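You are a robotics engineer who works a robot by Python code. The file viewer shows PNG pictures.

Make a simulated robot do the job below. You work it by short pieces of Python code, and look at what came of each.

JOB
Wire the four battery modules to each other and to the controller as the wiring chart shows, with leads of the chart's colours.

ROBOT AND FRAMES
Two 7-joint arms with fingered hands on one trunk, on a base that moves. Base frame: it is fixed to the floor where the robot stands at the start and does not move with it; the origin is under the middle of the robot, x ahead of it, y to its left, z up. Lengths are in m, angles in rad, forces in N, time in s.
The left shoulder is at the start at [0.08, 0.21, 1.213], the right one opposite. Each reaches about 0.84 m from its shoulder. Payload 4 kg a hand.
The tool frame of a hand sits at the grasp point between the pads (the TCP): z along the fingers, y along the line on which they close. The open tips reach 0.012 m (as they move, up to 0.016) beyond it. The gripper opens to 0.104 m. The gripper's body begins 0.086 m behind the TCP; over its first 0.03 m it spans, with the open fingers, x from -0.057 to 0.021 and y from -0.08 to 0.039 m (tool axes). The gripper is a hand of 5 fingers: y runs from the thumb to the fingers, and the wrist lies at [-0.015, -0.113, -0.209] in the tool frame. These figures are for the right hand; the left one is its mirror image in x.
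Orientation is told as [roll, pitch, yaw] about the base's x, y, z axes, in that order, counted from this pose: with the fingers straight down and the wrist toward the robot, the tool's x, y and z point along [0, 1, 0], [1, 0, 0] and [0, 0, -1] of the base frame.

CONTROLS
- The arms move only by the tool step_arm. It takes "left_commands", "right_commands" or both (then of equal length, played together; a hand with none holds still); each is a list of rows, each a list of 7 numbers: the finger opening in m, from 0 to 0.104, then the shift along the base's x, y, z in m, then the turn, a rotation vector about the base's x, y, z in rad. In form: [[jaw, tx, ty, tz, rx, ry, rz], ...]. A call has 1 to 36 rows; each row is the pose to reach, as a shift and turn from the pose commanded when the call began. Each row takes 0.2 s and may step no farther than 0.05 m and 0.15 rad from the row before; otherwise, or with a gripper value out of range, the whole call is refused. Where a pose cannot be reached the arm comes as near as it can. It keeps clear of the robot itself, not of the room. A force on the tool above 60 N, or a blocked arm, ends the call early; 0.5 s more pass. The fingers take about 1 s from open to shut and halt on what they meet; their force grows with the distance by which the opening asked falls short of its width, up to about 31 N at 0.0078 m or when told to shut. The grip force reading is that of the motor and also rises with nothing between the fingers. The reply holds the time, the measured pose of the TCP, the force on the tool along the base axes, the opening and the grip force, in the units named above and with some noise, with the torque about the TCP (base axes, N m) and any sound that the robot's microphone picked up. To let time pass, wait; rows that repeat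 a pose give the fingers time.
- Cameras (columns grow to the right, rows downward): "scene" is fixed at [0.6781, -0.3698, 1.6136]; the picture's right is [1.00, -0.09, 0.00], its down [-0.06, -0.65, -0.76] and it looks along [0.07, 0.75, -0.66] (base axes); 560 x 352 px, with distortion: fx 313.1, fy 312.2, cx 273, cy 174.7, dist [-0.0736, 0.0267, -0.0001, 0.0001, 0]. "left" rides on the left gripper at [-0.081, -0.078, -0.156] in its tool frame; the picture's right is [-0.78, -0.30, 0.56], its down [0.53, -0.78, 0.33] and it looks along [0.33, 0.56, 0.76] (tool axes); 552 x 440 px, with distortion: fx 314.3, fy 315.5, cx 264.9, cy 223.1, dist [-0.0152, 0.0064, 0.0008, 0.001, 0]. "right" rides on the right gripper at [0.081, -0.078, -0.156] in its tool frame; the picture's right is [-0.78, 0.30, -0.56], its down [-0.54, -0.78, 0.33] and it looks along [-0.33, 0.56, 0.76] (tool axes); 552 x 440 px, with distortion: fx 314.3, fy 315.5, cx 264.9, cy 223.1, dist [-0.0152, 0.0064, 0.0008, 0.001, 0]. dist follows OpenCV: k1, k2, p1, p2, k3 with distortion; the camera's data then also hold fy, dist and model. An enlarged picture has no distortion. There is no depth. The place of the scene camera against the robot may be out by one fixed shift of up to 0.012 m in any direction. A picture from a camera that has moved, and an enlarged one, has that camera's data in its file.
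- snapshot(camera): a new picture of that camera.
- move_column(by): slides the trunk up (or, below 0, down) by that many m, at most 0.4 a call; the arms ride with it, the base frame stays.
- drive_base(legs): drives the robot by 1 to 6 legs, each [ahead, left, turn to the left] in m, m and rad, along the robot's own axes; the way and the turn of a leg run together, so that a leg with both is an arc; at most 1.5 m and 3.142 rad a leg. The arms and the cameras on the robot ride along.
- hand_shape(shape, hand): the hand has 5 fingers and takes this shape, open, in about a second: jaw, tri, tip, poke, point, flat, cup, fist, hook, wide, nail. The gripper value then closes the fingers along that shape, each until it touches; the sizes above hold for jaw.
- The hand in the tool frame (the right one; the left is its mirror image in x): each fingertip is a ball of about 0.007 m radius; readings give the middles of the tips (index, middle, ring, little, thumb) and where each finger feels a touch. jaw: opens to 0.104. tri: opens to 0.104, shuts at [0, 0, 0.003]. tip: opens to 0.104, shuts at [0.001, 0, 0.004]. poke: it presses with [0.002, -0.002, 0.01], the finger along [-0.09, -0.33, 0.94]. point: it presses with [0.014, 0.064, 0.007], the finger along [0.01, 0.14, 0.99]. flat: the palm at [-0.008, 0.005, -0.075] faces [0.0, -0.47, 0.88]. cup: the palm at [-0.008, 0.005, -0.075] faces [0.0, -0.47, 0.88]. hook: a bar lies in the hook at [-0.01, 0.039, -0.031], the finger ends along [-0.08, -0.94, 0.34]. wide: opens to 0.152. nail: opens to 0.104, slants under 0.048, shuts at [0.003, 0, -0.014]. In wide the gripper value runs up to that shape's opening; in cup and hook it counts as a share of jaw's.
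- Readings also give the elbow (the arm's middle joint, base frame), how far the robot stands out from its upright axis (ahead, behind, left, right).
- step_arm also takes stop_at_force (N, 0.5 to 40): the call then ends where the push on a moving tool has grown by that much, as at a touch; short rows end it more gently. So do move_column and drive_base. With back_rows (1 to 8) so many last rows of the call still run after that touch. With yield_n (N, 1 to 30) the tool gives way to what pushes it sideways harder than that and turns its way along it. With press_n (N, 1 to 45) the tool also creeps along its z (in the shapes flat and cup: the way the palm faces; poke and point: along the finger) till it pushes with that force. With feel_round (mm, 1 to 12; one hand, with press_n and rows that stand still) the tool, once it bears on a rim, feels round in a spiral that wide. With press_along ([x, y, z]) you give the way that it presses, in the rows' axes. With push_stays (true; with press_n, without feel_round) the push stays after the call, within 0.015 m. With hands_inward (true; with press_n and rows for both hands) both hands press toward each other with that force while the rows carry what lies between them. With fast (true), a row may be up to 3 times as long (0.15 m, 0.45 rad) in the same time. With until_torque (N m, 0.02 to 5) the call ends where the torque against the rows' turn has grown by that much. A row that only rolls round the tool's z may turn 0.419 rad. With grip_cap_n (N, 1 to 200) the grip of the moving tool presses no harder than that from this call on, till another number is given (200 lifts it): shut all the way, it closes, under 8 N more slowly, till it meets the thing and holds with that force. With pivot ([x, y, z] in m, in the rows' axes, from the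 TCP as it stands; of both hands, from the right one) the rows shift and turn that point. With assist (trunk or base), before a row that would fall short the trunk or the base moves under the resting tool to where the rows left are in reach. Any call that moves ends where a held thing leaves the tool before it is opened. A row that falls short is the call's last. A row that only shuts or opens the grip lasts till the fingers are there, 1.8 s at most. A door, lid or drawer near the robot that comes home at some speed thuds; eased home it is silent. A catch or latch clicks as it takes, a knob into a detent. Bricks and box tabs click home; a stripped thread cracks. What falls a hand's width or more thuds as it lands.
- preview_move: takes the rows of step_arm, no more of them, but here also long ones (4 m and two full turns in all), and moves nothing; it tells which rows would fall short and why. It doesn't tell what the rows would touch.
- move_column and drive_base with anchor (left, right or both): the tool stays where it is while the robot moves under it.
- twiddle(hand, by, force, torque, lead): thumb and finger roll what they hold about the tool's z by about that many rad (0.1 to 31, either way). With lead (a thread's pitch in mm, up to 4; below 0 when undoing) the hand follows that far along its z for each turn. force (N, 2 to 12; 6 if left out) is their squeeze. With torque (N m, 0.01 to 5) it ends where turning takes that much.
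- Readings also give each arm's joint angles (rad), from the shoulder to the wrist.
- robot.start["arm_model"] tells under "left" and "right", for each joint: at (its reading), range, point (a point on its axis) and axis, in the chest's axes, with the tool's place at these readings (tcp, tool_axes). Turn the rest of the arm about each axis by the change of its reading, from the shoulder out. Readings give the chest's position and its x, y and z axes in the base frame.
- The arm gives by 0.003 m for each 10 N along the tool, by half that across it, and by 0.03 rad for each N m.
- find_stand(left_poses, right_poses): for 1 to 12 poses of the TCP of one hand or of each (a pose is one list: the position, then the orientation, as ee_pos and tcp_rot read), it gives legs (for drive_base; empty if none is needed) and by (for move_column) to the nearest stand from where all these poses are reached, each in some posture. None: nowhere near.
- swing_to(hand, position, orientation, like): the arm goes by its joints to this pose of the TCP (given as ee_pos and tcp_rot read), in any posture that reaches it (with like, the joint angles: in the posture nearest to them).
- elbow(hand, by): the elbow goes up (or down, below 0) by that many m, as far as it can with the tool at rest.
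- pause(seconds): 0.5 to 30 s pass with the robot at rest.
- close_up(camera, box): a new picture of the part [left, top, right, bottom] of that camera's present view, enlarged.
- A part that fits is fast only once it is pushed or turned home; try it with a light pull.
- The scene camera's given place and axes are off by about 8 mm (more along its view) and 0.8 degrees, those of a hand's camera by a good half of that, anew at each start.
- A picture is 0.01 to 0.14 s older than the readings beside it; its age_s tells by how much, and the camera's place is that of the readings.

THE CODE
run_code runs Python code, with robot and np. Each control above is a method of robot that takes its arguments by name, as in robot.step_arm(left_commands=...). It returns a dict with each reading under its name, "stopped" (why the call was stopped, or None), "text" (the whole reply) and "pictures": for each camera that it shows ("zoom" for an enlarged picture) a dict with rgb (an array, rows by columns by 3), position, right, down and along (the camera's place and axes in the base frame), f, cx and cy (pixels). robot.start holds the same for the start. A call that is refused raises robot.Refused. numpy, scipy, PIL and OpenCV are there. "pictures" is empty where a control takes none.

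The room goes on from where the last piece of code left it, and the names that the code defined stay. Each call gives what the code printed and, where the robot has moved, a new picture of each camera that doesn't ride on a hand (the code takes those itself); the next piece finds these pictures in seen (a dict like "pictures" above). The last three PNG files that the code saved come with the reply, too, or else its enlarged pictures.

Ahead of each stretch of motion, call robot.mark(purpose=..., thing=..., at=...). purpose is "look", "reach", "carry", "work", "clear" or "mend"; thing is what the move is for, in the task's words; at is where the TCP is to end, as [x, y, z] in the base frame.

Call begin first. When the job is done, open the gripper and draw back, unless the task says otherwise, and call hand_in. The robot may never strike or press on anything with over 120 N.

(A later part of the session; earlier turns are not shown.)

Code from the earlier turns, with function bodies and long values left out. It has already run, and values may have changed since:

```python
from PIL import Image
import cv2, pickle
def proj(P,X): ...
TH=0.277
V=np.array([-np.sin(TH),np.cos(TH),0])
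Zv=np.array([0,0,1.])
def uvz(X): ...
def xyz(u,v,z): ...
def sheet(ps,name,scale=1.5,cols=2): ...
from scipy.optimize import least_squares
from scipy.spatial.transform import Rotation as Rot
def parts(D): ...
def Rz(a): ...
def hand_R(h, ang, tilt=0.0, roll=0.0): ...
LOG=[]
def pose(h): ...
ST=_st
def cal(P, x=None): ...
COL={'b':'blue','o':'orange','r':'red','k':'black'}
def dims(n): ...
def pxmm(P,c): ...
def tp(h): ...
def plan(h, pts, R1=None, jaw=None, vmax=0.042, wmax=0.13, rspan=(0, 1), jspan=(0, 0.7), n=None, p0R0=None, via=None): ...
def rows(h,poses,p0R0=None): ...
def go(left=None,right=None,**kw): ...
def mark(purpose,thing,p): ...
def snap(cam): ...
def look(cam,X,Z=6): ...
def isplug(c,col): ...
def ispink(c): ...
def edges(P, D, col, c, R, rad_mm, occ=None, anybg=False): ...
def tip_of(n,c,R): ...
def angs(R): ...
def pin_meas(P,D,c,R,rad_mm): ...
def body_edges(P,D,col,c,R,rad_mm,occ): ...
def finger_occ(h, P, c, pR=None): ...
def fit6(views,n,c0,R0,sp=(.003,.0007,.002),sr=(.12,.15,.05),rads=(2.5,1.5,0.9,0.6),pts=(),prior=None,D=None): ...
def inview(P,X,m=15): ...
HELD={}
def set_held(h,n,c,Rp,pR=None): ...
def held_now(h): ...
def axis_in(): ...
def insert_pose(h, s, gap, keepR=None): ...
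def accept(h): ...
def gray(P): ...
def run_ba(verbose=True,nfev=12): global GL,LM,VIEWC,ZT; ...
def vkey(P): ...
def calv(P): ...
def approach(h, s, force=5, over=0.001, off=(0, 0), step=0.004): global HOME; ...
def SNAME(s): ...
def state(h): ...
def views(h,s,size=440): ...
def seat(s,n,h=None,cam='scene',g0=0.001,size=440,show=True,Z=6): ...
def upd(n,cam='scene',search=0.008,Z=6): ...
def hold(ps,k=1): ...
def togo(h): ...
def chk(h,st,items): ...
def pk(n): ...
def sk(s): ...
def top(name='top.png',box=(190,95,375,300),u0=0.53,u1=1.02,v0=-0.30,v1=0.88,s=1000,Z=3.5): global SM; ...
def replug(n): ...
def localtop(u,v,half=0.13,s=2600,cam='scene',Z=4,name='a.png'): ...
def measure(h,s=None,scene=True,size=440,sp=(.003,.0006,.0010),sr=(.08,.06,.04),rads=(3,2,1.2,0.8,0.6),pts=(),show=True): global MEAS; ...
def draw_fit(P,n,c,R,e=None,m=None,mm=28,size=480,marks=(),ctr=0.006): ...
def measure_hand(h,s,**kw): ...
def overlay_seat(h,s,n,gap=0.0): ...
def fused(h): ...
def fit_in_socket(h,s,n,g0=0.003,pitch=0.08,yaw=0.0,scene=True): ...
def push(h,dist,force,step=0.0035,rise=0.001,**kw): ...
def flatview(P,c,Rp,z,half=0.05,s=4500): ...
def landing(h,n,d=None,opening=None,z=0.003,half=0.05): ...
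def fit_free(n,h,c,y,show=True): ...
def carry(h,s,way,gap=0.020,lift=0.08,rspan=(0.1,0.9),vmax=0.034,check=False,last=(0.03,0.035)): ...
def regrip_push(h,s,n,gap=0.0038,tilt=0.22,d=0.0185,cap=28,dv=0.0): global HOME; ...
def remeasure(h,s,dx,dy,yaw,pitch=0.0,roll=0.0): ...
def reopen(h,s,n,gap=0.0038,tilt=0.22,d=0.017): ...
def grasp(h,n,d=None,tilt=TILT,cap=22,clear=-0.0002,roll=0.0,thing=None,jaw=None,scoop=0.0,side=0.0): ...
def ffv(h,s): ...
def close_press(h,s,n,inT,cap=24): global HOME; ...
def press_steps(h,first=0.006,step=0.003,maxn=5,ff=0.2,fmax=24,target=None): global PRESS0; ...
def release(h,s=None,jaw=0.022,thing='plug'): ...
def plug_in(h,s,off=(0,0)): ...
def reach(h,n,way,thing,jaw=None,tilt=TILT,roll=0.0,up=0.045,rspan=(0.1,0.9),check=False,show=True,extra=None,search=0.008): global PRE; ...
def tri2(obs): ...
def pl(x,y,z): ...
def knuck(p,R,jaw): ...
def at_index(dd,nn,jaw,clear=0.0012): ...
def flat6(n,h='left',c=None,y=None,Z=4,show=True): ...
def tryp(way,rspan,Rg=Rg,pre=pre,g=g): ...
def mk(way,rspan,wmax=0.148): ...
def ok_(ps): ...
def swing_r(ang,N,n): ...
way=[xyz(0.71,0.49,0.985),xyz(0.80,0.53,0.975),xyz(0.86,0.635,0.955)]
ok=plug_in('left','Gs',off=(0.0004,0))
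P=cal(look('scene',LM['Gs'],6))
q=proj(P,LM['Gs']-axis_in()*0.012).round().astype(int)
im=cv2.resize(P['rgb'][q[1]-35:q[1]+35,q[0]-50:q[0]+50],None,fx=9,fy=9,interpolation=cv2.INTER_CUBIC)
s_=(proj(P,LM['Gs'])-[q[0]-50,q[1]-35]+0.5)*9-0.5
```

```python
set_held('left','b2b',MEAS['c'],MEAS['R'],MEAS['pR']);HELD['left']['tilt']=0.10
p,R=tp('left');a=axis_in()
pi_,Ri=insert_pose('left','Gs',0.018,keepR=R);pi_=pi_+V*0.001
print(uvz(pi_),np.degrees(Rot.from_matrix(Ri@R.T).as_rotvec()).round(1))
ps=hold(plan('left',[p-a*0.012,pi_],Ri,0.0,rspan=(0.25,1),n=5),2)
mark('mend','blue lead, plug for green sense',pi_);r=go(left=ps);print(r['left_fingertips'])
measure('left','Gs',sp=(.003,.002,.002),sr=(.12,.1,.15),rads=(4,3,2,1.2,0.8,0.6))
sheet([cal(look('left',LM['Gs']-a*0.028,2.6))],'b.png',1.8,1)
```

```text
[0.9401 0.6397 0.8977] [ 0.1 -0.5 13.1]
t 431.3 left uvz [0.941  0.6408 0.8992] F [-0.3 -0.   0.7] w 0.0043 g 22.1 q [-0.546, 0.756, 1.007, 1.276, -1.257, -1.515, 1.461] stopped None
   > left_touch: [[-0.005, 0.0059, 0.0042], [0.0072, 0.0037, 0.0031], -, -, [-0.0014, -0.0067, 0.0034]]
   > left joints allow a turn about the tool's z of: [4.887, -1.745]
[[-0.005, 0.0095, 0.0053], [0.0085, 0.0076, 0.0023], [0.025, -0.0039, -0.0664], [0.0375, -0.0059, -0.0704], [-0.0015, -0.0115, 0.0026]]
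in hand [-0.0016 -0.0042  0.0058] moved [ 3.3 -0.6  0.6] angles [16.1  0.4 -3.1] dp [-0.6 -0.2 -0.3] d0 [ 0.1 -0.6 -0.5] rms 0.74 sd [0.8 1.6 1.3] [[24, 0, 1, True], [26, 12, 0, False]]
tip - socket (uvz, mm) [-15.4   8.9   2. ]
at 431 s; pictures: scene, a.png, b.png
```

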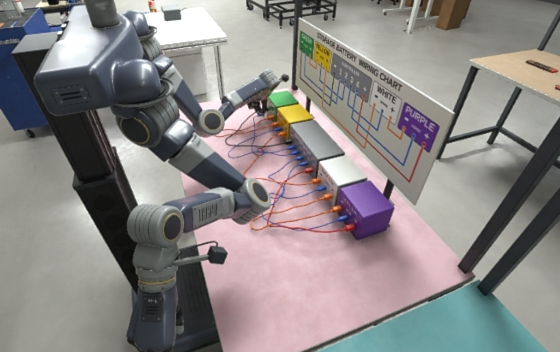

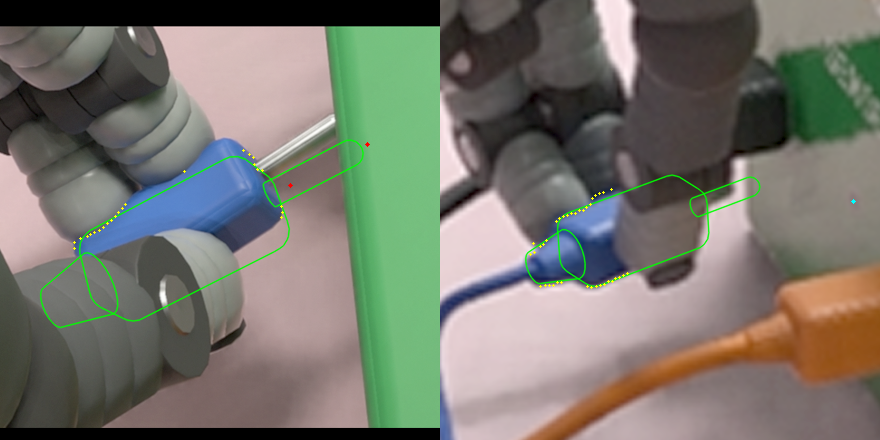

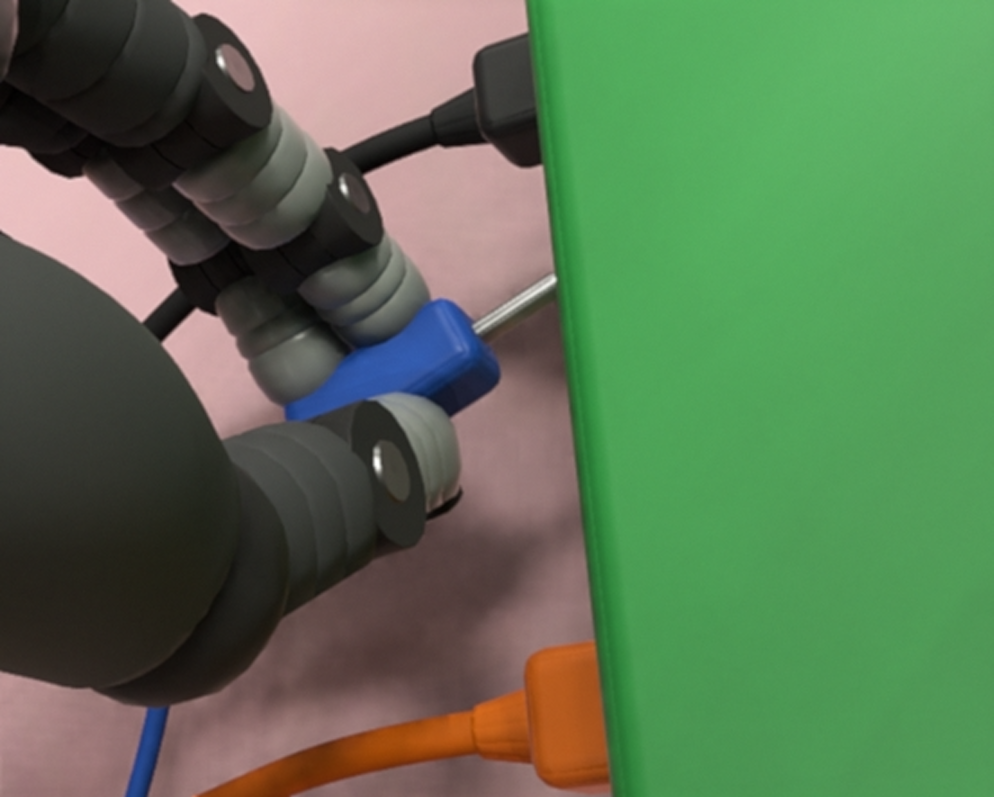

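```python
H=HELD['left'];H.pop('base',None);p,R=tp('left')
H['c']=np.array([-0.003,-0.0015,0.0062]);H['R']=R.T@Rz(TH+np.radians(20))
measure('left','Gs',sp=(.003,.002,.002),sr=(.12,.1,.15),rads=(3,2,1.2,0.8,0.6))
print(ST['left_fingertips'])
```

```text
in hand [-0.0018 -0.0029  0.0053] moved [-1.4 -1.3  0.7] angles [21.9  4.2  5.3] dp [-0.9 -0.1 -0.2] d0 [ 0.1 -0.6 -0.5] rms 0.58 sd [0.8 1.1 1.5] [[57, 0, 4, False], [28, 12, 1, False]]
tip - socket (uvz, mm) [-16.9  13.    4.5]
[[-0.005, 0.0095, 0.0053], [0.0085, 0.0076, 0.0023], [0.025, -0.0039, -0.0664], [0.0375, -0.0059, -0.0704], [-0.0015, -0.0115, 0.0026]]
at 431 s; pictures: a.png
```

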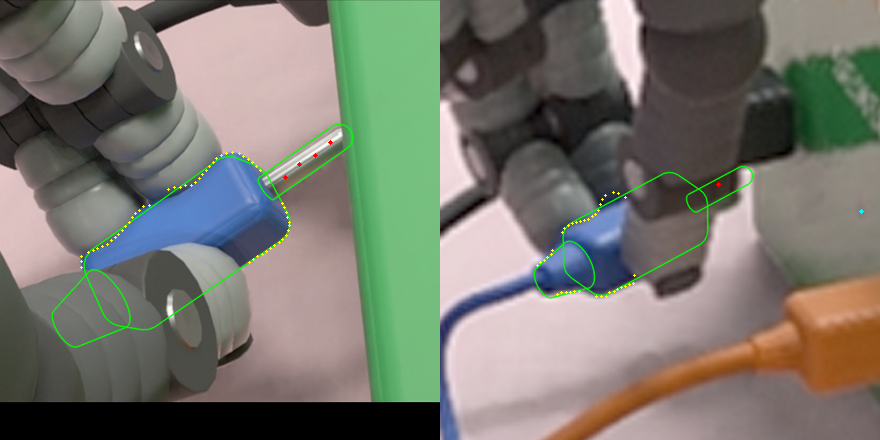

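```python
p,R=MEAS['pR'];set_held('left','b2b',MEAS['c'],Rz(TH+np.radians(21.0))@Rot.from_rotvec([0.05,-0.045,0]).as_matrix(),(p,R))
pi_,Ri=insert_pose('left','Gs',0.019,keepR=R);pi_=pi_+V*0.001
print(uvz(pi_),np.degrees(Rot.from_matrix(Ri@R.T).as_rotvec()).round(1))
ps=hold(plan('left',[pi_],Ri,0.0,wmax=0.1),2)
mark('mend','blue lead, plug for green sense',pi_);r=go(left=ps);print(r['left_fingertips'])
measure('left','Gs',sp=(.003,.0015,.0015),sr=(.12,.1,.1),rads=(3,2,1.2,0.8,0.6))
sheet([cal(look('left',LM['Gs']-a*0.028,2.6))],'b.png',1.8,1)
```

```text
[0.9372 0.6398 0.8967] [ -0.7   2.5 -20.6]
t 433.3 left uvz [0.9371 0.6377 0.8958] F [ 0.2  0.4 -0.9] w 0.0046 g 22.7 q [-0.606, 0.627, 1.002, 1.438, -1.075, -1.403, 1.094] stopped None
   > left_touch: [[-0.009, 0.0051, 0.0049], [0.0125, 0.0055, 0.0034], -, -, [0.003, -0.0074, 0.0029]]
   > left joints allow a turn about the tool's z of: [4.538, -2.094]
[[-0.0093, 0.0084, 0.0044], [0.0122, 0.0086, 0.0044], [0.025, -0.0039, -0.0664], [0.0375, -0.0059, -0.0704], [0.0029, -0.0104, 0.0026]]
in hand [ 0.0003 -0.0034  0.0043] moved [-2.2 -0.3  0.8] angles [-12.5   7.    5.5] dp [-2.5  0.8  0.5] d0 [-0.3 -0.1 -0.1] rms 0.66 sd [0.6 1.1 1.2] [[48, 0, 4, True], [25, 18, 3, False]]
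tip - socket (uvz, mm) [-24.7  -6.9   3.9]
at 433 s; pictures: scene, a.png, b.png
```

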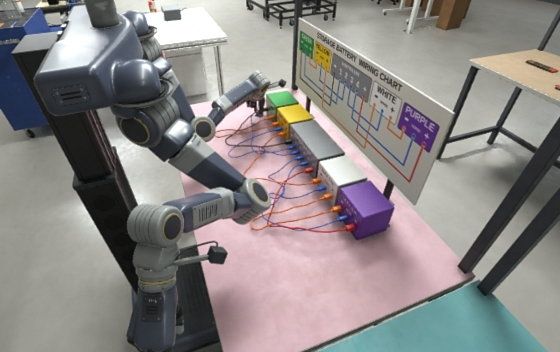

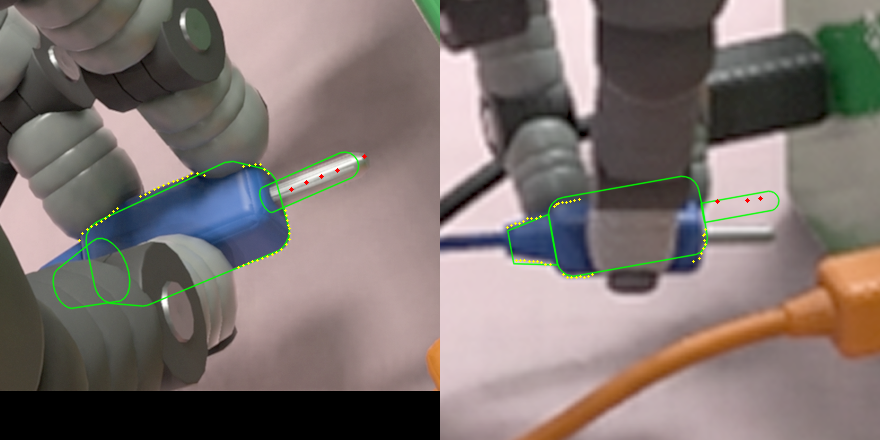

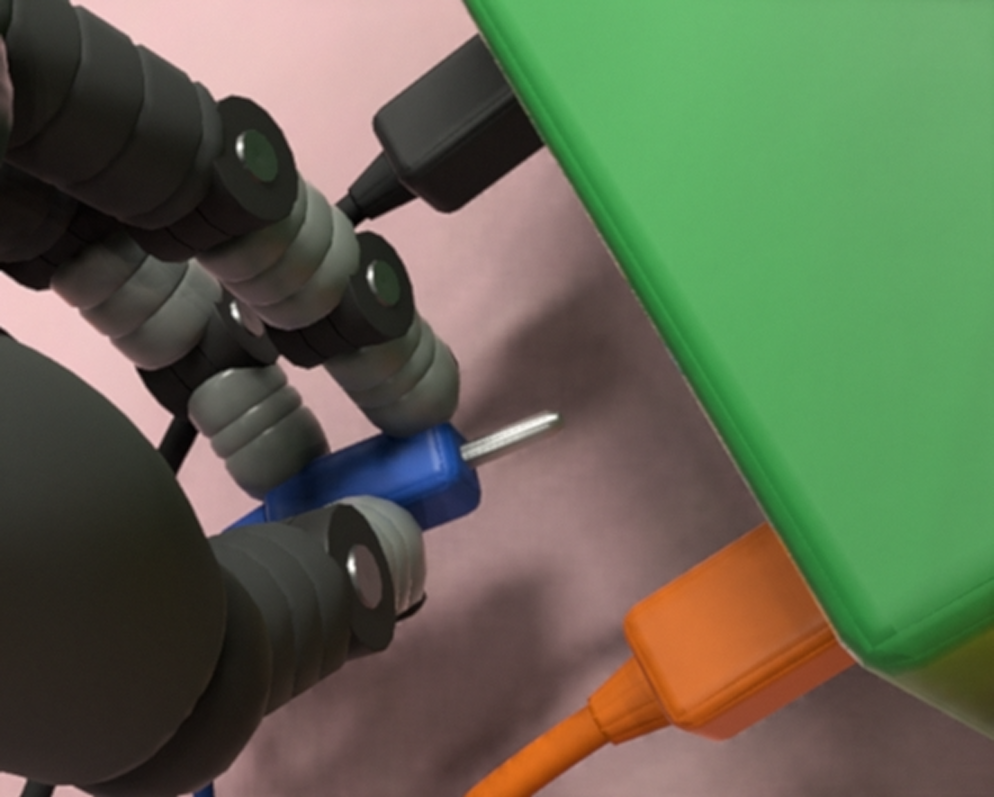

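```python
H=HELD['left'];H.pop('base',None);p,R=tp('left')
H['c']=np.array([0.0,-0.002,0.0065]);H['R']=R.T@Rz(TH+np.radians(-9))
measure('left','Gs',sp=(.003,.0015,.0015),sr=(.12,.1,.1),rads=(2,1.2,0.8,0.6))
print(angs(R@np.array([[-1,0,0],[0,1,0],[0,0,-1]]).T))
for t in LOG[-4:]: print([l for l in t.split('\n') if 'left_touch' in l or 'left_torque' in l or 'left_fingertips' in l or 'left_grip' in l])
```

```text
in hand [ 0.0019 -0.0017  0.0073] moved [-1.8  0.2 -0.9] angles [-8.5 -5.9 -4.4] dp [-1.1  0.3  0.2] d0 [-0.3 -0.1 -0.1] rms 0.43 sd [0.4 1.1 0.7] [[53, 8, 4, True], [28, 16, 4, True]]
tip - socket (uvz, mm) [-24.1  -3.6  -5.7]
[-4.1  3.9  0.6]
['left_torque: [-0.05, 0.01, -0.05]', 'left_grip_width: 0.0052', 'left_gripper_force: 22.0', 'left_fingertips: [[-0.0083, 0.0084, 0.0041], [0.0086, 0.0087, 0.0038], [0.025, -0.0039, -0.0664], [0.0375, -0.0059, -0.0704], [0.0007, -0.0122, 0.0031]]', 'left_touch: [[-0.0078, 0.0042, 0.0036], [0.0103, 0.0052, 0.0026], -, -, [-0.0004, -0.007, 0.0035]]']
['left_torque: [-0.04, 0.04, -0.05]', 'left_grip_width: 0.0038', 'left_gripper_force: 21.8', 'left_fingertips: [[-0.0096, 0.0063, 0.0036], [0.0071, 0.0098, 0.0025], [0.025, -0.0039, -0.0664], [0.0375, -0.0059, -0.0704], [0.0026, -0.0118, 0.0014]]', 'left_touch: [[-0.0085, 0.0023, 0.0038], [0.0082, 0.0056, 0.0037], -, -, [0.0026, -0.0086, 0.0036]]']
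['left_torque: [0.0, 0.01, -0.05]', 'left_grip_width: 0.0043', 'left_gripper_force: 22.1', 'left_fingertips: [[-0.005, 0.0095, 0.0053], [0.0085, 0.0076, 0.0023], [0.025, -0.0039, -0.0664], [0.0375, -0.0059, -0.0704], [-0.0015, -0.0115, 0.0026]]', 'left_touch: [[-0.005, 0.0059, 0.0042], [0.0072, 0.0037, 0.0031], -, -, [-0.0014, -0.0067, 0.0034]]']
['left_torque: [0.01, 0.01, 0.01]', 'left_grip_width: 0.0046', 'left_gripper_force: 22.7', 'left_fingertips: [[-0.0093, 0.0084, 0.0044], [0.0122, 0.0086, 0.0044], [0.025, -0.0039, -0.0664], [0.0375, -0.0059, -0.0704], [0.0029, -0.0104, 0.0026]]', 'left_touch: [[-0.009, 0.0051, 0.0049], [0.0125, 0.0055, 0.0034], -, -, [0.003, -0.0074, 0.0029]]']
at 433 s; pictures: a.png
```

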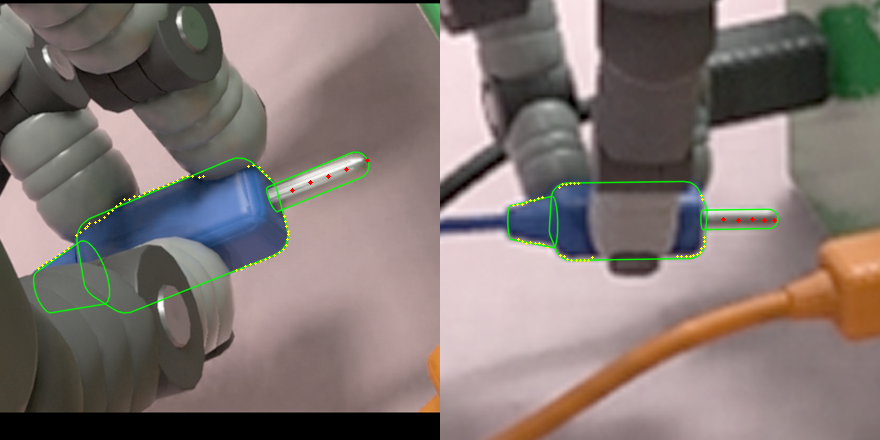

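```python
p,R=MEAS['pR'];set_held('left','b2b',MEAS['c'],MEAS['R'],(p,R))
pi_,Ri=insert_pose('left','Gs',0.019,keepR=R);pi_=pi_+V*0.001-MEAS['dp']*0.5
print(uvz(pi_),np.degrees(Rot.from_matrix(Ri@R.T).as_rotvec()).round(1))
ps=hold(plan('left',[pi_],Ri,0.0,n=4),3)
mark('mend','blue lead, plug for green sense',pi_);r=go(left=ps,grip_cap_n=14);print(r['left_fingertips'])
measure('left','Gs',sp=(.003,.0015,.0015),sr=(.12,.1,.1),rads=(2.5,2,1.2,0.8,0.6))
sheet([cal(look('left',LM['Gs']-a*0.028,2.6))],'b.png',1.8,1)
```

```text
[0.9402 0.6383 0.8988] [ 1.6 -5.7  8.8]
t 434.8 left uvz [0.9403 0.6386 0.8986] F [ 1.2 -0.5 -0.9] w 0.0049 g 14.4 q [-0.639, 0.639, 1.04, 1.443, -1.114, -1.396, 1.278] stopped None
   > left_touch: [[-0.0099, 0.0045, 0.0037], [0.0089, 0.005, 0.0026], -, -, [0.0007, -0.0065, 0.0029]]
   > left joints allow a turn about the tool's z of: [4.712, -2.094]
[[-0.0099, 0.0089, 0.005], [0.0091, 0.0086, 0.0036], [0.025, -0.0039, -0.0664], [0.0375, -0.0059, -0.0704], [0.0006, -0.012, 0.0022]]
in hand [ 0.0004 -0.0018  0.0075] moved [ 1.5 -0.   0. ] angles [ 4.8 -1.9 -3.2] dp [-1.5  0.3  0.6] d0 [-0.3 -0.4 -0. ] rms 0.53 sd [0.5 1.1 0.7] [[60, 8, 4, True], [30, 14, 4, True]]
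tip - socket (uvz, mm) [-18.5   3.5  -0.7]
at 435 s; pictures: scene, a.png, b.png
```

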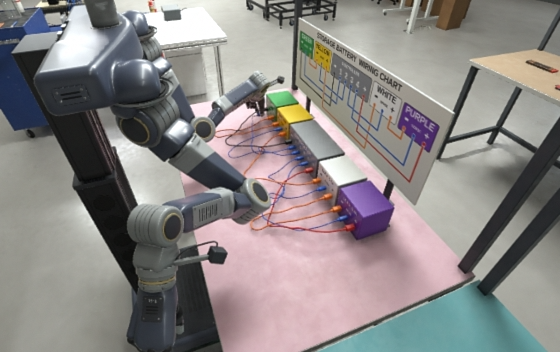

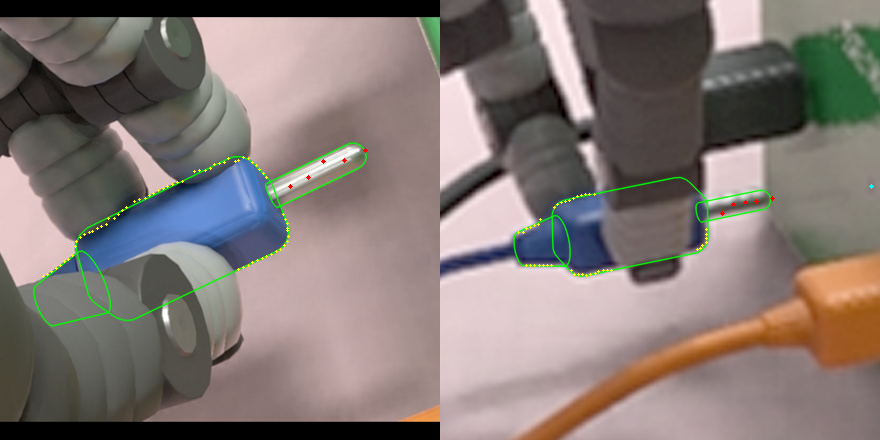

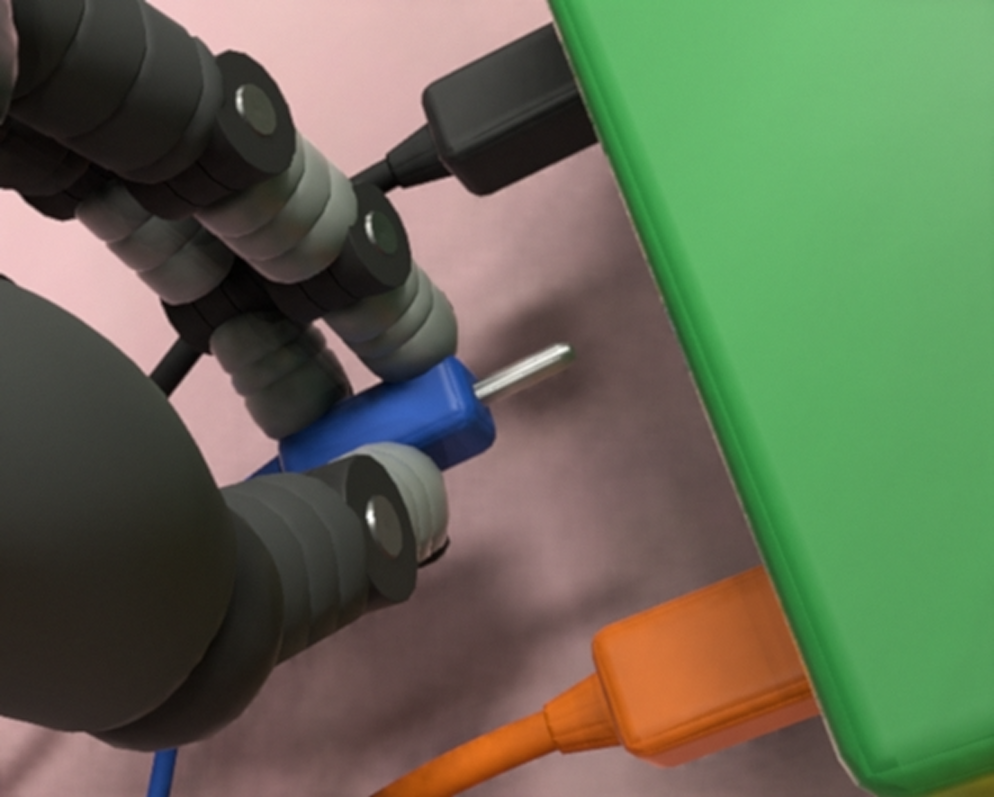

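```python
def relfit(h='left',s='Gs',nb=(('G+','o1b'),('G-','kb')),show=True):
    n=HELD[h]['n'];D=dims(n);p,R=tp(h);a=axis_in();Ra=np.c_[a,np.cross(Zv,a),Zv]
    c0,R0=MEAS['c'],MEAS['R'];d0=(pose(h)[0]-p)/2
    objs=[(n,None)]+[(m,k) for k,m in nb]
    def un(x,i):
        if i==0: return c0+x[6:9]*0+R0@x[:3],R0@Rot.from_rotvec(x[3:6]).as_matrix()
        m,k=objs[i];Rr=Ra@Rot.from_rotvec(x[12+3*(i-1):15+3*(i-1)]).as_matrix()
        return LM[k]+Ra@x[9:12]-Rr[:,0]*0.014,Rr
    x=np.zeros(12+3*len(nb));x[6:9]=MEAS['dp']
    # object 0 lives in the hand's frame (scene sees it moved by dp); the others in the room's (the hand camera sees them moved by -dp)
    off=lambda x,i,cam:(x[6:9] if cam=='scene' else 0) if i==0 else (0 if cam=='scene' else -x[6:9])
    Vw=[]
    for i in range(len(objs)):
        c,Rp=un(x,i)
        for cam,Z in ((h,5),('scene',6)):
            P=cal(look(cam,c,Z));Vw.append((i,cam,P,finger_occ(h,P,c)))
    for rad in (2.5,1.6,1.0,0.7):
        E=[]
        for i,cam,P,occ in Vw:
            c,Rp=un(x,i);c=c+off(x,i,cam);m=objs[i][0];Dm=dims(m);e=body_edges(P,Dm,COL[m[0]],c,Rp,rad,occ)
            if i:
                e2=[]
                for q,nn in e:
                    if len(q):
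                        ax=proj(P,np.array([c,c+Rp[:,0]*0.014]));t=(ax[1]-ax[0]);ok=((q-ax[0])@t/(t@t))<(0.0 if cam==h else 0.4);q,nn=q[ok],nn[ok]
                    e2.append((q,nn))
                e=e2
            E.append((i,cam,P,e,pin_meas(P,Dm,c,Rp,max(rad,1.2)) if i==0 else ([],None),pxmm(P,c),parts(Dm)))
        def f(x):
            res=[x[:3]/0.003,x[3:6]/0.1,(x[6:9]-d0)/0.001,x[9:12]/0.0015,x[12:]/0.015]
            for i,cam,P,e,(mid,tq),k,pp in E:
                c,Rp=un(x,i);c=c+off(x,i,cam)
                for (q,nn),pi in zip(e,(0,1)):
                    if len(q): res.append(((proj(P,pp[pi]@Rp.T+c)@nn.T).max(0)-(q*nn).sum(1))/((0.5*k+0.7)*(1+0.5*pi)))
                a_,b_=proj(P,np.array([c,c+Rp[:,0]*0.02]));nn=np.array([a_[1]-b_[1],b_[0]-a_[0]]);nn/=np.linalg.norm(nn)
                for q,_ in mid: res.append([(q-a_)@nn/(0.15*k+0.35)])
                if tq: res.append([((proj(P,pp[2]@Rp.T+c)@tq[1]).max()-tq[0]@tq[1])/(0.3*k+0.8)])
            return np.concatenate(res)
        x=least_squares(f,x,loss='cauchy',f_scale=0.7,x_scale=[.001]*3+[.03]*3+[.001]*6+[.03]*(3*len(nb)),max_nfev=15).x
    c,Rp=un(x,0);tip=tip_of(n,c+x[6:9],Rp);hole=LM[s]+Ra@(x[9:12]*[0,1,1])
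    print('dp',(uvz(x[6:9])*1e3).round(1),'module',(x[9:12]*1e3).round(1),'angles',angs(Rp),'in hand',R.T@(c-p),'tip-hole',(uvz(tip-hole)*1e3).round(1),'nb rot',np.degrees(x[12:]).round(1))
    if show: sheet([draw_fit(P,objs[i][0],un(x,i)[0]+off(x,i,cam),un(x,i)[1],e,m,mm=32,size=380) for cm in (h,'scene') for i,cam,P,e,m,k,pp in E if cam==cm],'a.png',1,len(objs))
    return c,Rp,x[6:9],hole
RF=relfit()
```

```text
dp [-2.3  0.1 -0. ] module [ 0.5 -0.  -0. ] angles [ 4.4 -1.3 -3.3] in hand [-0.0002 -0.0024  0.0062] tip-hole [-18.8   2.6   0.4] nb rot [ 0.  -0.1  0.8  0.1 -0.  -0.1]
at 435 s; pictures: a.png
```

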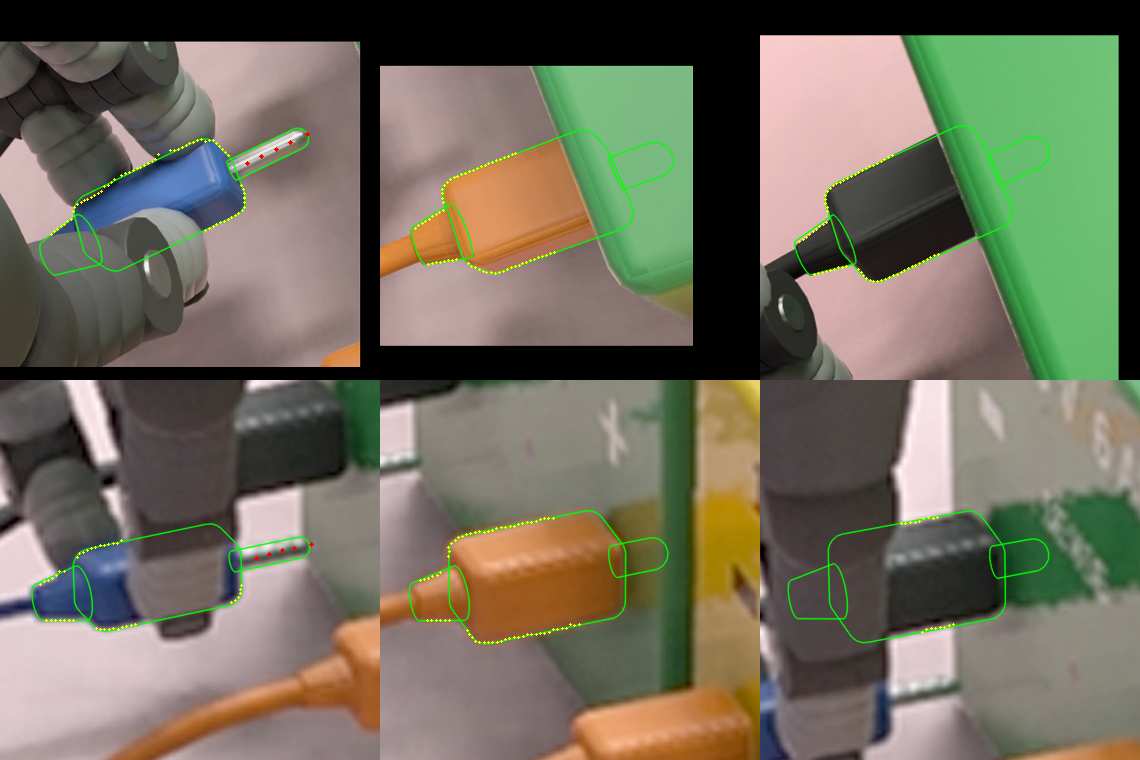

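```python
c,Rp,dp,hole=RF;p,R=tp('left');a=axis_in()
set_held('left','b2b',c,Rp,(p,R))
p1,R1=insert_pose('left','Gs',0.004,keepR=R);p1=p1-dp+(hole-LM['Gs'])+V*0.0002-Zv*0.0002
ps=hold(plan('left',[p1-a*0.007,p1],R1,0.0,n=4,rspan=(0,0.75)),2)
mark('mend','blue lead, plug for green sense',p1);r=go(left=ps);print(r['left_fingertips'],'err',(uvz(fused('left')-p1)*1e3).round(1))
measure('left','Gs',sp=(.002,.0006,.0007),sr=(.05,.05,.05),rads=(2,1.2,0.8,0.6))
def holezoom(s,name='b.png'):
    P=cal(look('scene',LM[s],6));q=proj(P,LM[s]-axis_in()*0.008).round().astype(int)
    im=cv2.resize(P['rgb'][q[1]-24:q[1]+24,q[0]-36:q[0]+36],None,fx=12,fy=12,interpolation=cv2.INTER_CUBIC)
    f_=lambda X:tuple(((proj(P,X)-[q[0]-36,q[1]-24]+0.5)*12-0.5).round().astype(int).tolist())
    for t in np.arange(0,0.022,0.002): cv2.circle(im,f_(LM[s]-axis_in()*t),2,(0,255,255),-1)
    Image.fromarray(im).save(name)
holezoom('Gs')
```

```text
t 436.1 left uvz [0.9562 0.6374 0.8976] F [ 0.2 -0.9 -1.3] w 0.0057 g 14.0 q [-0.616, 0.639, 1.028, 1.428, -1.072, -1.335, 1.232] stopped None
   > left_touch: [[-0.0101, 0.0048, 0.0041], [0.0099, 0.0044, 0.0035], -, -, [0.0003, -0.0069, 0.0038]]
   > left joints allow a turn about the tool's z of: [4.538, -2.094]
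[[-0.0098, 0.0088, 0.0042], [0.008, 0.0087, 0.0031], [0.025, -0.0039, -0.0664], [0.0375, -0.0059, -0.0704], [0.0006, -0.012, 0.0022]] err [ 1.  -0.6  0. ]
in hand [ 0.0002 -0.0022  0.0069] moved [-0.2  0.2 -0.7] angles [-0.1  1.7 -2.1] dp [-1.4  1.   0.3] d0 [-0.2  0.3 -0.2] rms 0.5 sd [0.5 1.1 0.7] [[59, 7, 3, True], [26, 16, 4, True]]
tip - socket (uvz, mm) [-2.1  0.1  0.5]
at 436 s; pictures: scene, a.png, b.png
```

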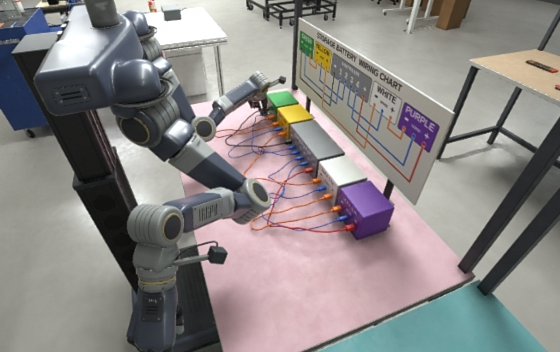

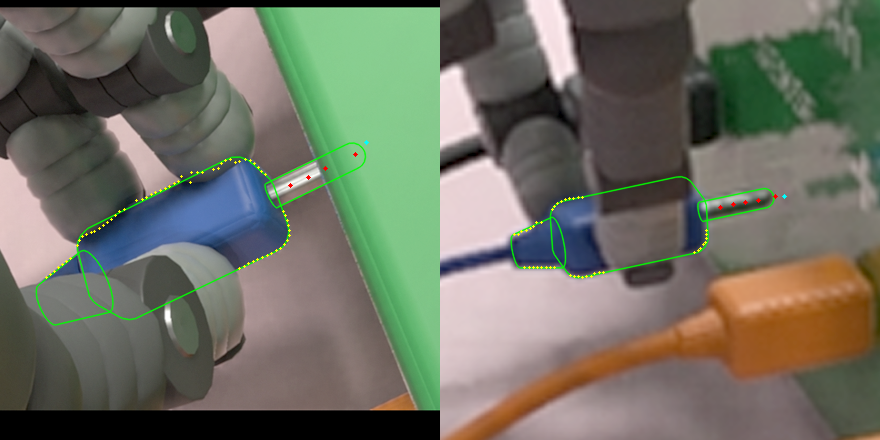

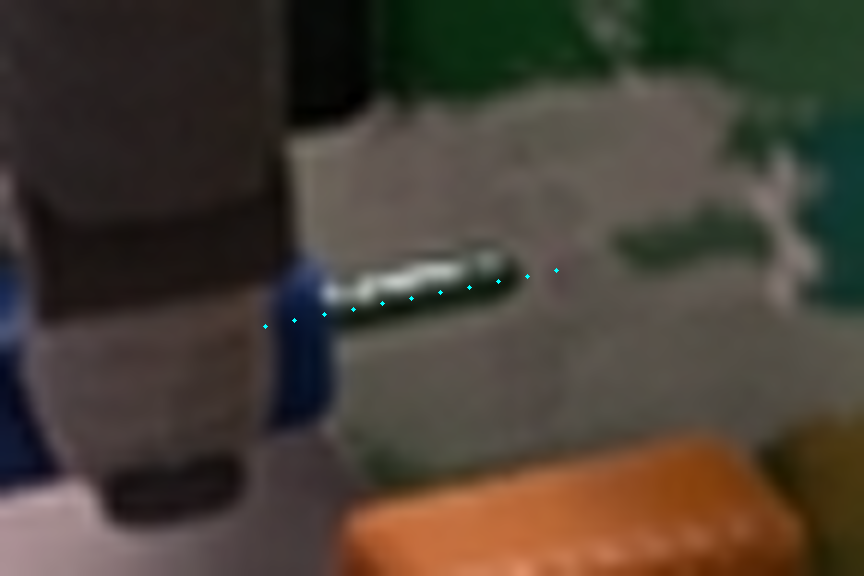

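```python
p,R=tp('left');a=axis_in();f0=fused('left')
HOME=f0+a*(0.0027+0.014)-Zv*0.0004
ds=[0.0015,0.003,0.0045,0.0065,0.009,0.0115,0.014]
mark('work','blue lead, plug into green sense',HOME)
r=go(left=[(0.0,p+a*d_-Zv*0.0004,R) for d_ in ds],stop_at_force=3);print(r['left_fingertips'],(uvz(fused('left')-f0)*1e3).round(1),'snap' in r['text'])
c,Rp,dp=fit_in_socket('left','Gs','b2b',g0=max(0.003,0.0167-(fused('left')-f0)@a),pitch=0.0)
```

```text
t 438.0 left uvz [0.962  0.6367 0.8974] F [-0.6  0.5  0.5] w 0.0043 g 13.8 q [-0.593, 0.66, 1.014, 1.393, -1.086, -1.328, 1.243] stopped stopped in row 7 (left hand): the force on the tool changed by as much as was asked; the commanded pose now lies on the row's line, as far along as the tool got
   > left_touch: [[-0.0095, 0.0052, 0.0032], [0.0087, 0.0045, 0.0026], -, -, [-0.0002, -0.0078, 0.0032]]
   > left joints allow a turn about the tool's z of: [4.538, -1.92]
   > stopped in row 7 (left hand): the force on the tool changed by as much as was asked; the commanded pose now lies on the row's line, as far along as the tool got
[[-0.0087, 0.0083, 0.005], [0.0093, 0.0075, 0.0038], [0.025, -0.0039, -0.0664], [0.0375, -0.0059, -0.0704], [0.0004, -0.0131, 0.0023]] [ 6.7 -0.8  0.2] False
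gap 10.3 angles [ 8.7 -2.7 -1.4] centre-socket [-23.7  -4.5   1.3] dp [ 4.3 -0.5  0.2] in tool [ 0.005  -0.0046  0.004 ]
at 438 s; pictures: scene, a.png
```

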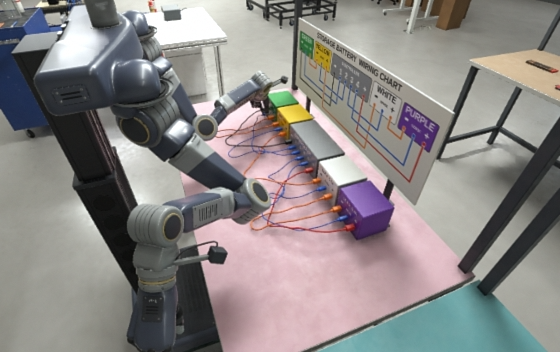

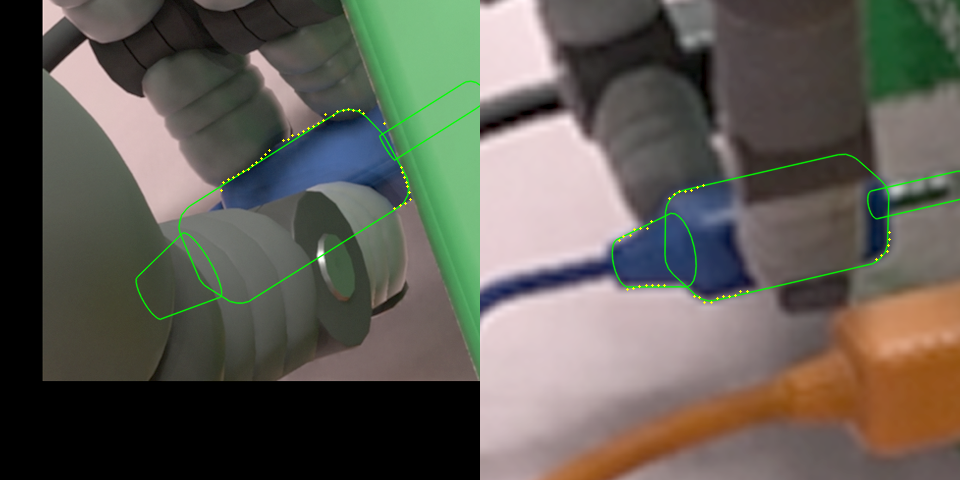

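```python
holezoom('Gs')
HELD['left']['c']=np.array([0.0002,-0.0025,0.0066])
measure('left','Gs',sp=(.002,.001,.0008),sr=(.06,.06,.06),rads=(2,1.2,0.8,0.6))
print(LOG[-1][:900])
```

```text
in hand [-0.     -0.0027  0.0075] moved [ 0.4 -0.2 -0.8] angles [-0.5  2.3 -2.6] dp [0.  0.7 0.7] d0 [0.7 0.1 0.1] rms 0.57 sd [0.5 1.3 0.8] [[32, 2, 0, False], [27, 16, 4, True]]
tip - socket (uvz, mm) [ 5.3 -1.6  0.4]
time: 438.0
left_ee_pos: [0.7525, 0.8762, 0.8977]
left_tcp_rot: [-0.197, -0.001, 1.857]
left_ft_force: [-0.7, 0.3, 0.5]
left_torque: [-0.04, 0.03, -0.01]
left_grip_width: 0.0043
left_gripper_force: 13.8
left_shape: tri
left_fingertips: [[-0.0087, 0.0083, 0.005], [0.0093, 0.0075, 0.0038], [0.025, -0.0039, -0.0664], [0.0375, -0.0059, -0.0704], [0.0004, -0.0131, 0.0023]]
left_touch: [[-0.0095, 0.0052, 0.0032], [0.0087, 0.0045, 0.0026], -, -, [-0.0002, -0.0078, 0.0032]]
left_joint angles: [-0.593, 0.66, 1.014, 1.393, -1.086, -1.328, 1.243]
left_elbow: [0.5095, 0.5566, 1.0299]
right_ee_pos: [0.5247, -0.1457, 1.0087]
right_tcp_rot: [-0.001, -0.003, -1.68]
right_ft_force: [-0.7, -0.1, 0.2]
right_torque: [0.02, -0.02, -0.02]
right_grip_width: 0.0479
right_gripper_force: 0.1
right_shape: tri
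right_fingertips: [[0.008, 0.0318, 0.0034], [-0.0083, 0.0324, 0.0043], [-0.0247, -0.0069, -0.0558], [-0.03
at 438 s; pictures: b.png, a.png
```

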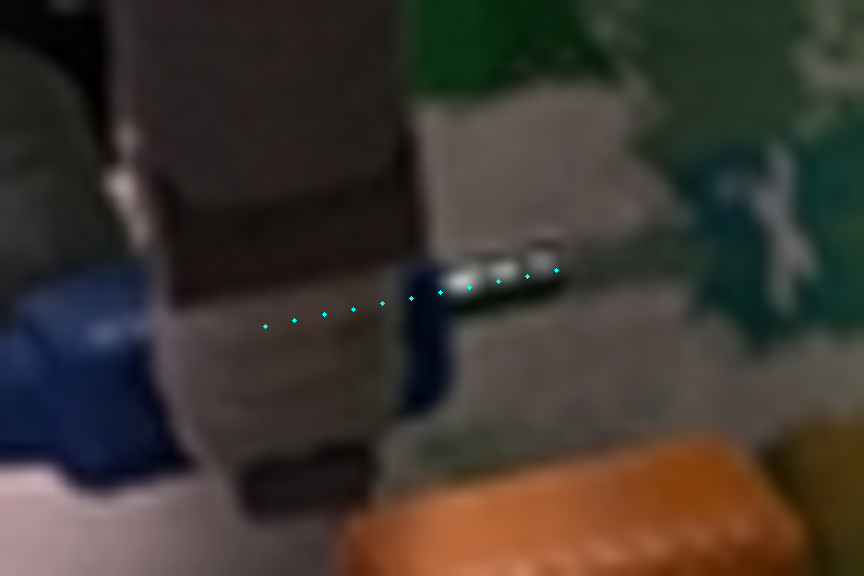

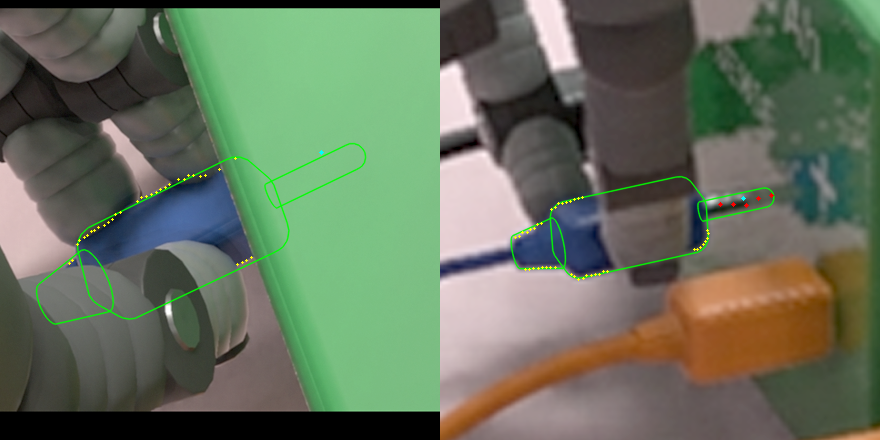

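```python
p,R=tp('left');a=axis_in();f0=fused('left');HOME=f0+a*0.0087
mark('work','blue lead, plug into green sense',HOME)
r=go(left=[(0.0,p+a*d_-V*0.0003*k_,R) for k_,d_ in enumerate((0.002,0.005,0.008))],grip_cap_n=18);sn='snap' in r['text']
print(r['left_fingertips'],(uvz(fused('left')-f0)*1e3).round(1),sn)
if not sn: sn=press_steps('left',first=0.0035,step=0.003,maxn=4,ff=0.19,fmax=17)
print(sn);overlay_seat('left','Gs','b2b')
```

```text
t 438.8 left uvz [0.966  0.6403 0.8976] F [-4.6  1.2  1.4] w 0.0046 g 18.1 q [-0.572, 0.677, 1.005, 1.361, -1.1, -1.325, 1.25] stopped None
   > left_touch: [[-0.009, 0.0039, 0.0037], [0.0101, 0.0046, 0.0034], -, -, [0.0016, -0.0069, 0.0024]]
   > left joints allow a turn about the tool's z of: [4.363, -1.92]
[[-0.0096, 0.0076, 0.0035], [0.0101, 0.0086, 0.0037], [0.025, -0.0039, -0.0664], [0.0375, -0.0059, -0.0704], [0.0007, -0.0128, 0.0029]] [4.3 3.2 0. ] False
 cmd 4 moved [ 1.9 -0.9 -0.3] F [-9.1  1.1  1.5] T [0.05 0.02 0.06] tips x [-0.0096, 0.0101, 0.0024] 
 cmd 7 moved [ 3.7 -0.8  0.5] F [-12.9   0.7   0.8] T [0.03 0.07 0.04] tips x [-0.0091, 0.008, 0.0024] 
 cmd 10 moved [ 5.3 -0.6 -0.4] F [-13.8   1.9   1.7] T [0.02 0.04 0.09] tips x [-0.0091, 0.008, 0.0013] SNAP
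True
at 441 s; pictures: scene, a.png
```

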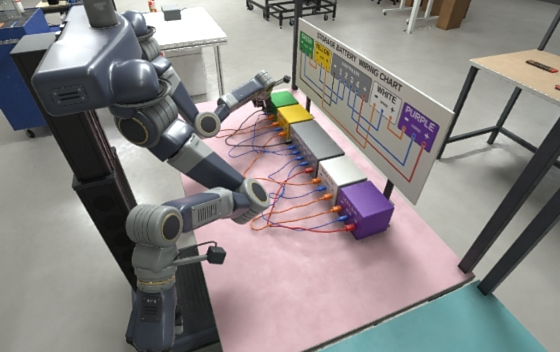

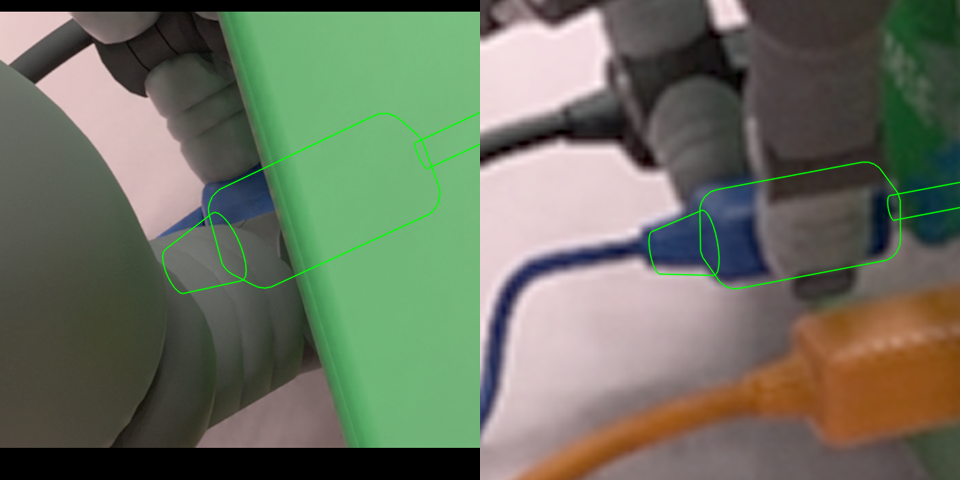

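```python
p,R=tp('left');a=axis_in();mark('work','blue lead, plug into green sense',p+a*0.001)
r=go(left=[(0.0,p+a*0.003-V*0.0005-Zv*0.0004,R)])
r=release('left','Gs',jaw=0.019,thing='blue lead, plug in green sense')
p,R=tp('left');e_=xyz(0.78,0.66,1.03)
ps=plan('left',[p+Zv*0.08-a*0.015,xyz(0.88,0.645,1.02),e_],hand_R('left',np.radians(-25),0.15),0.06,rspan=(0.3,1),jspan=(0.4,1))
txt=robot.preview_move(left_commands=rows('left',ps))['text'];print(txt[:200])
if txt.startswith('every row'):
    mark('clear','blue lead, plug in green sense',e_);r=go(left=ps)
top('c.png',box=(190,90,375,280),u0=0.60,u1=1.03,v0=-0.16,v1=0.80,s=1400,Z=4)
```

```text
t 441.4 left uvz [0.9734 0.6393 0.8977] F [-15.6   0.9   2.6] w 0.0046 g 17.9 q [-0.545, 0.705, 0.988, 1.311, -1.126, -1.323, 1.271] stopped None
   > left_touch: [[-0.0086, 0.0051, 0.0058], [0.0079, 0.0054, 0.0032], -, -, [0.0022, -0.0068, 0.0031]]
   > left joints allow a turn about the tool's z of: [4.363, -1.745]
t 442.8 left uvz [0.97   0.6379 0.8986] F [ 0.5 -2.4  2.2] w 0.0193 g 0.1 q [-0.572, 0.677, 0.997, 1.363, -1.096, -1.323, 1.251] stopped None
   > left_touch: [-, [0.0089, 0.0356, 0.0011], -, -, -]
   > left joints allow a turn about the tool's z of: [4.363, -1.92]
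every row is in reach
left fingertips at the last pose, as now bent (base frame): [[0.581, 0.864, 1.026], [0.564, 0.867, 1.023], [0.536, 0.849, 1.081], [0.524, 0.849, 1.086], [0.567, 0.831, 1.026]]
t 444.9 left uvz [0.7792 0.66   1.0285] F [-0.   1.  -0.7] w 0.0574 g 0.1 q [-0.656, 0.433, 1.154, 2.339, -0.607, -1.766, 0.236] stopped None
   > left joints allow a turn about the tool's z of: [1.047, -3.491]
at 445 s; pictures: scene, c.png
```

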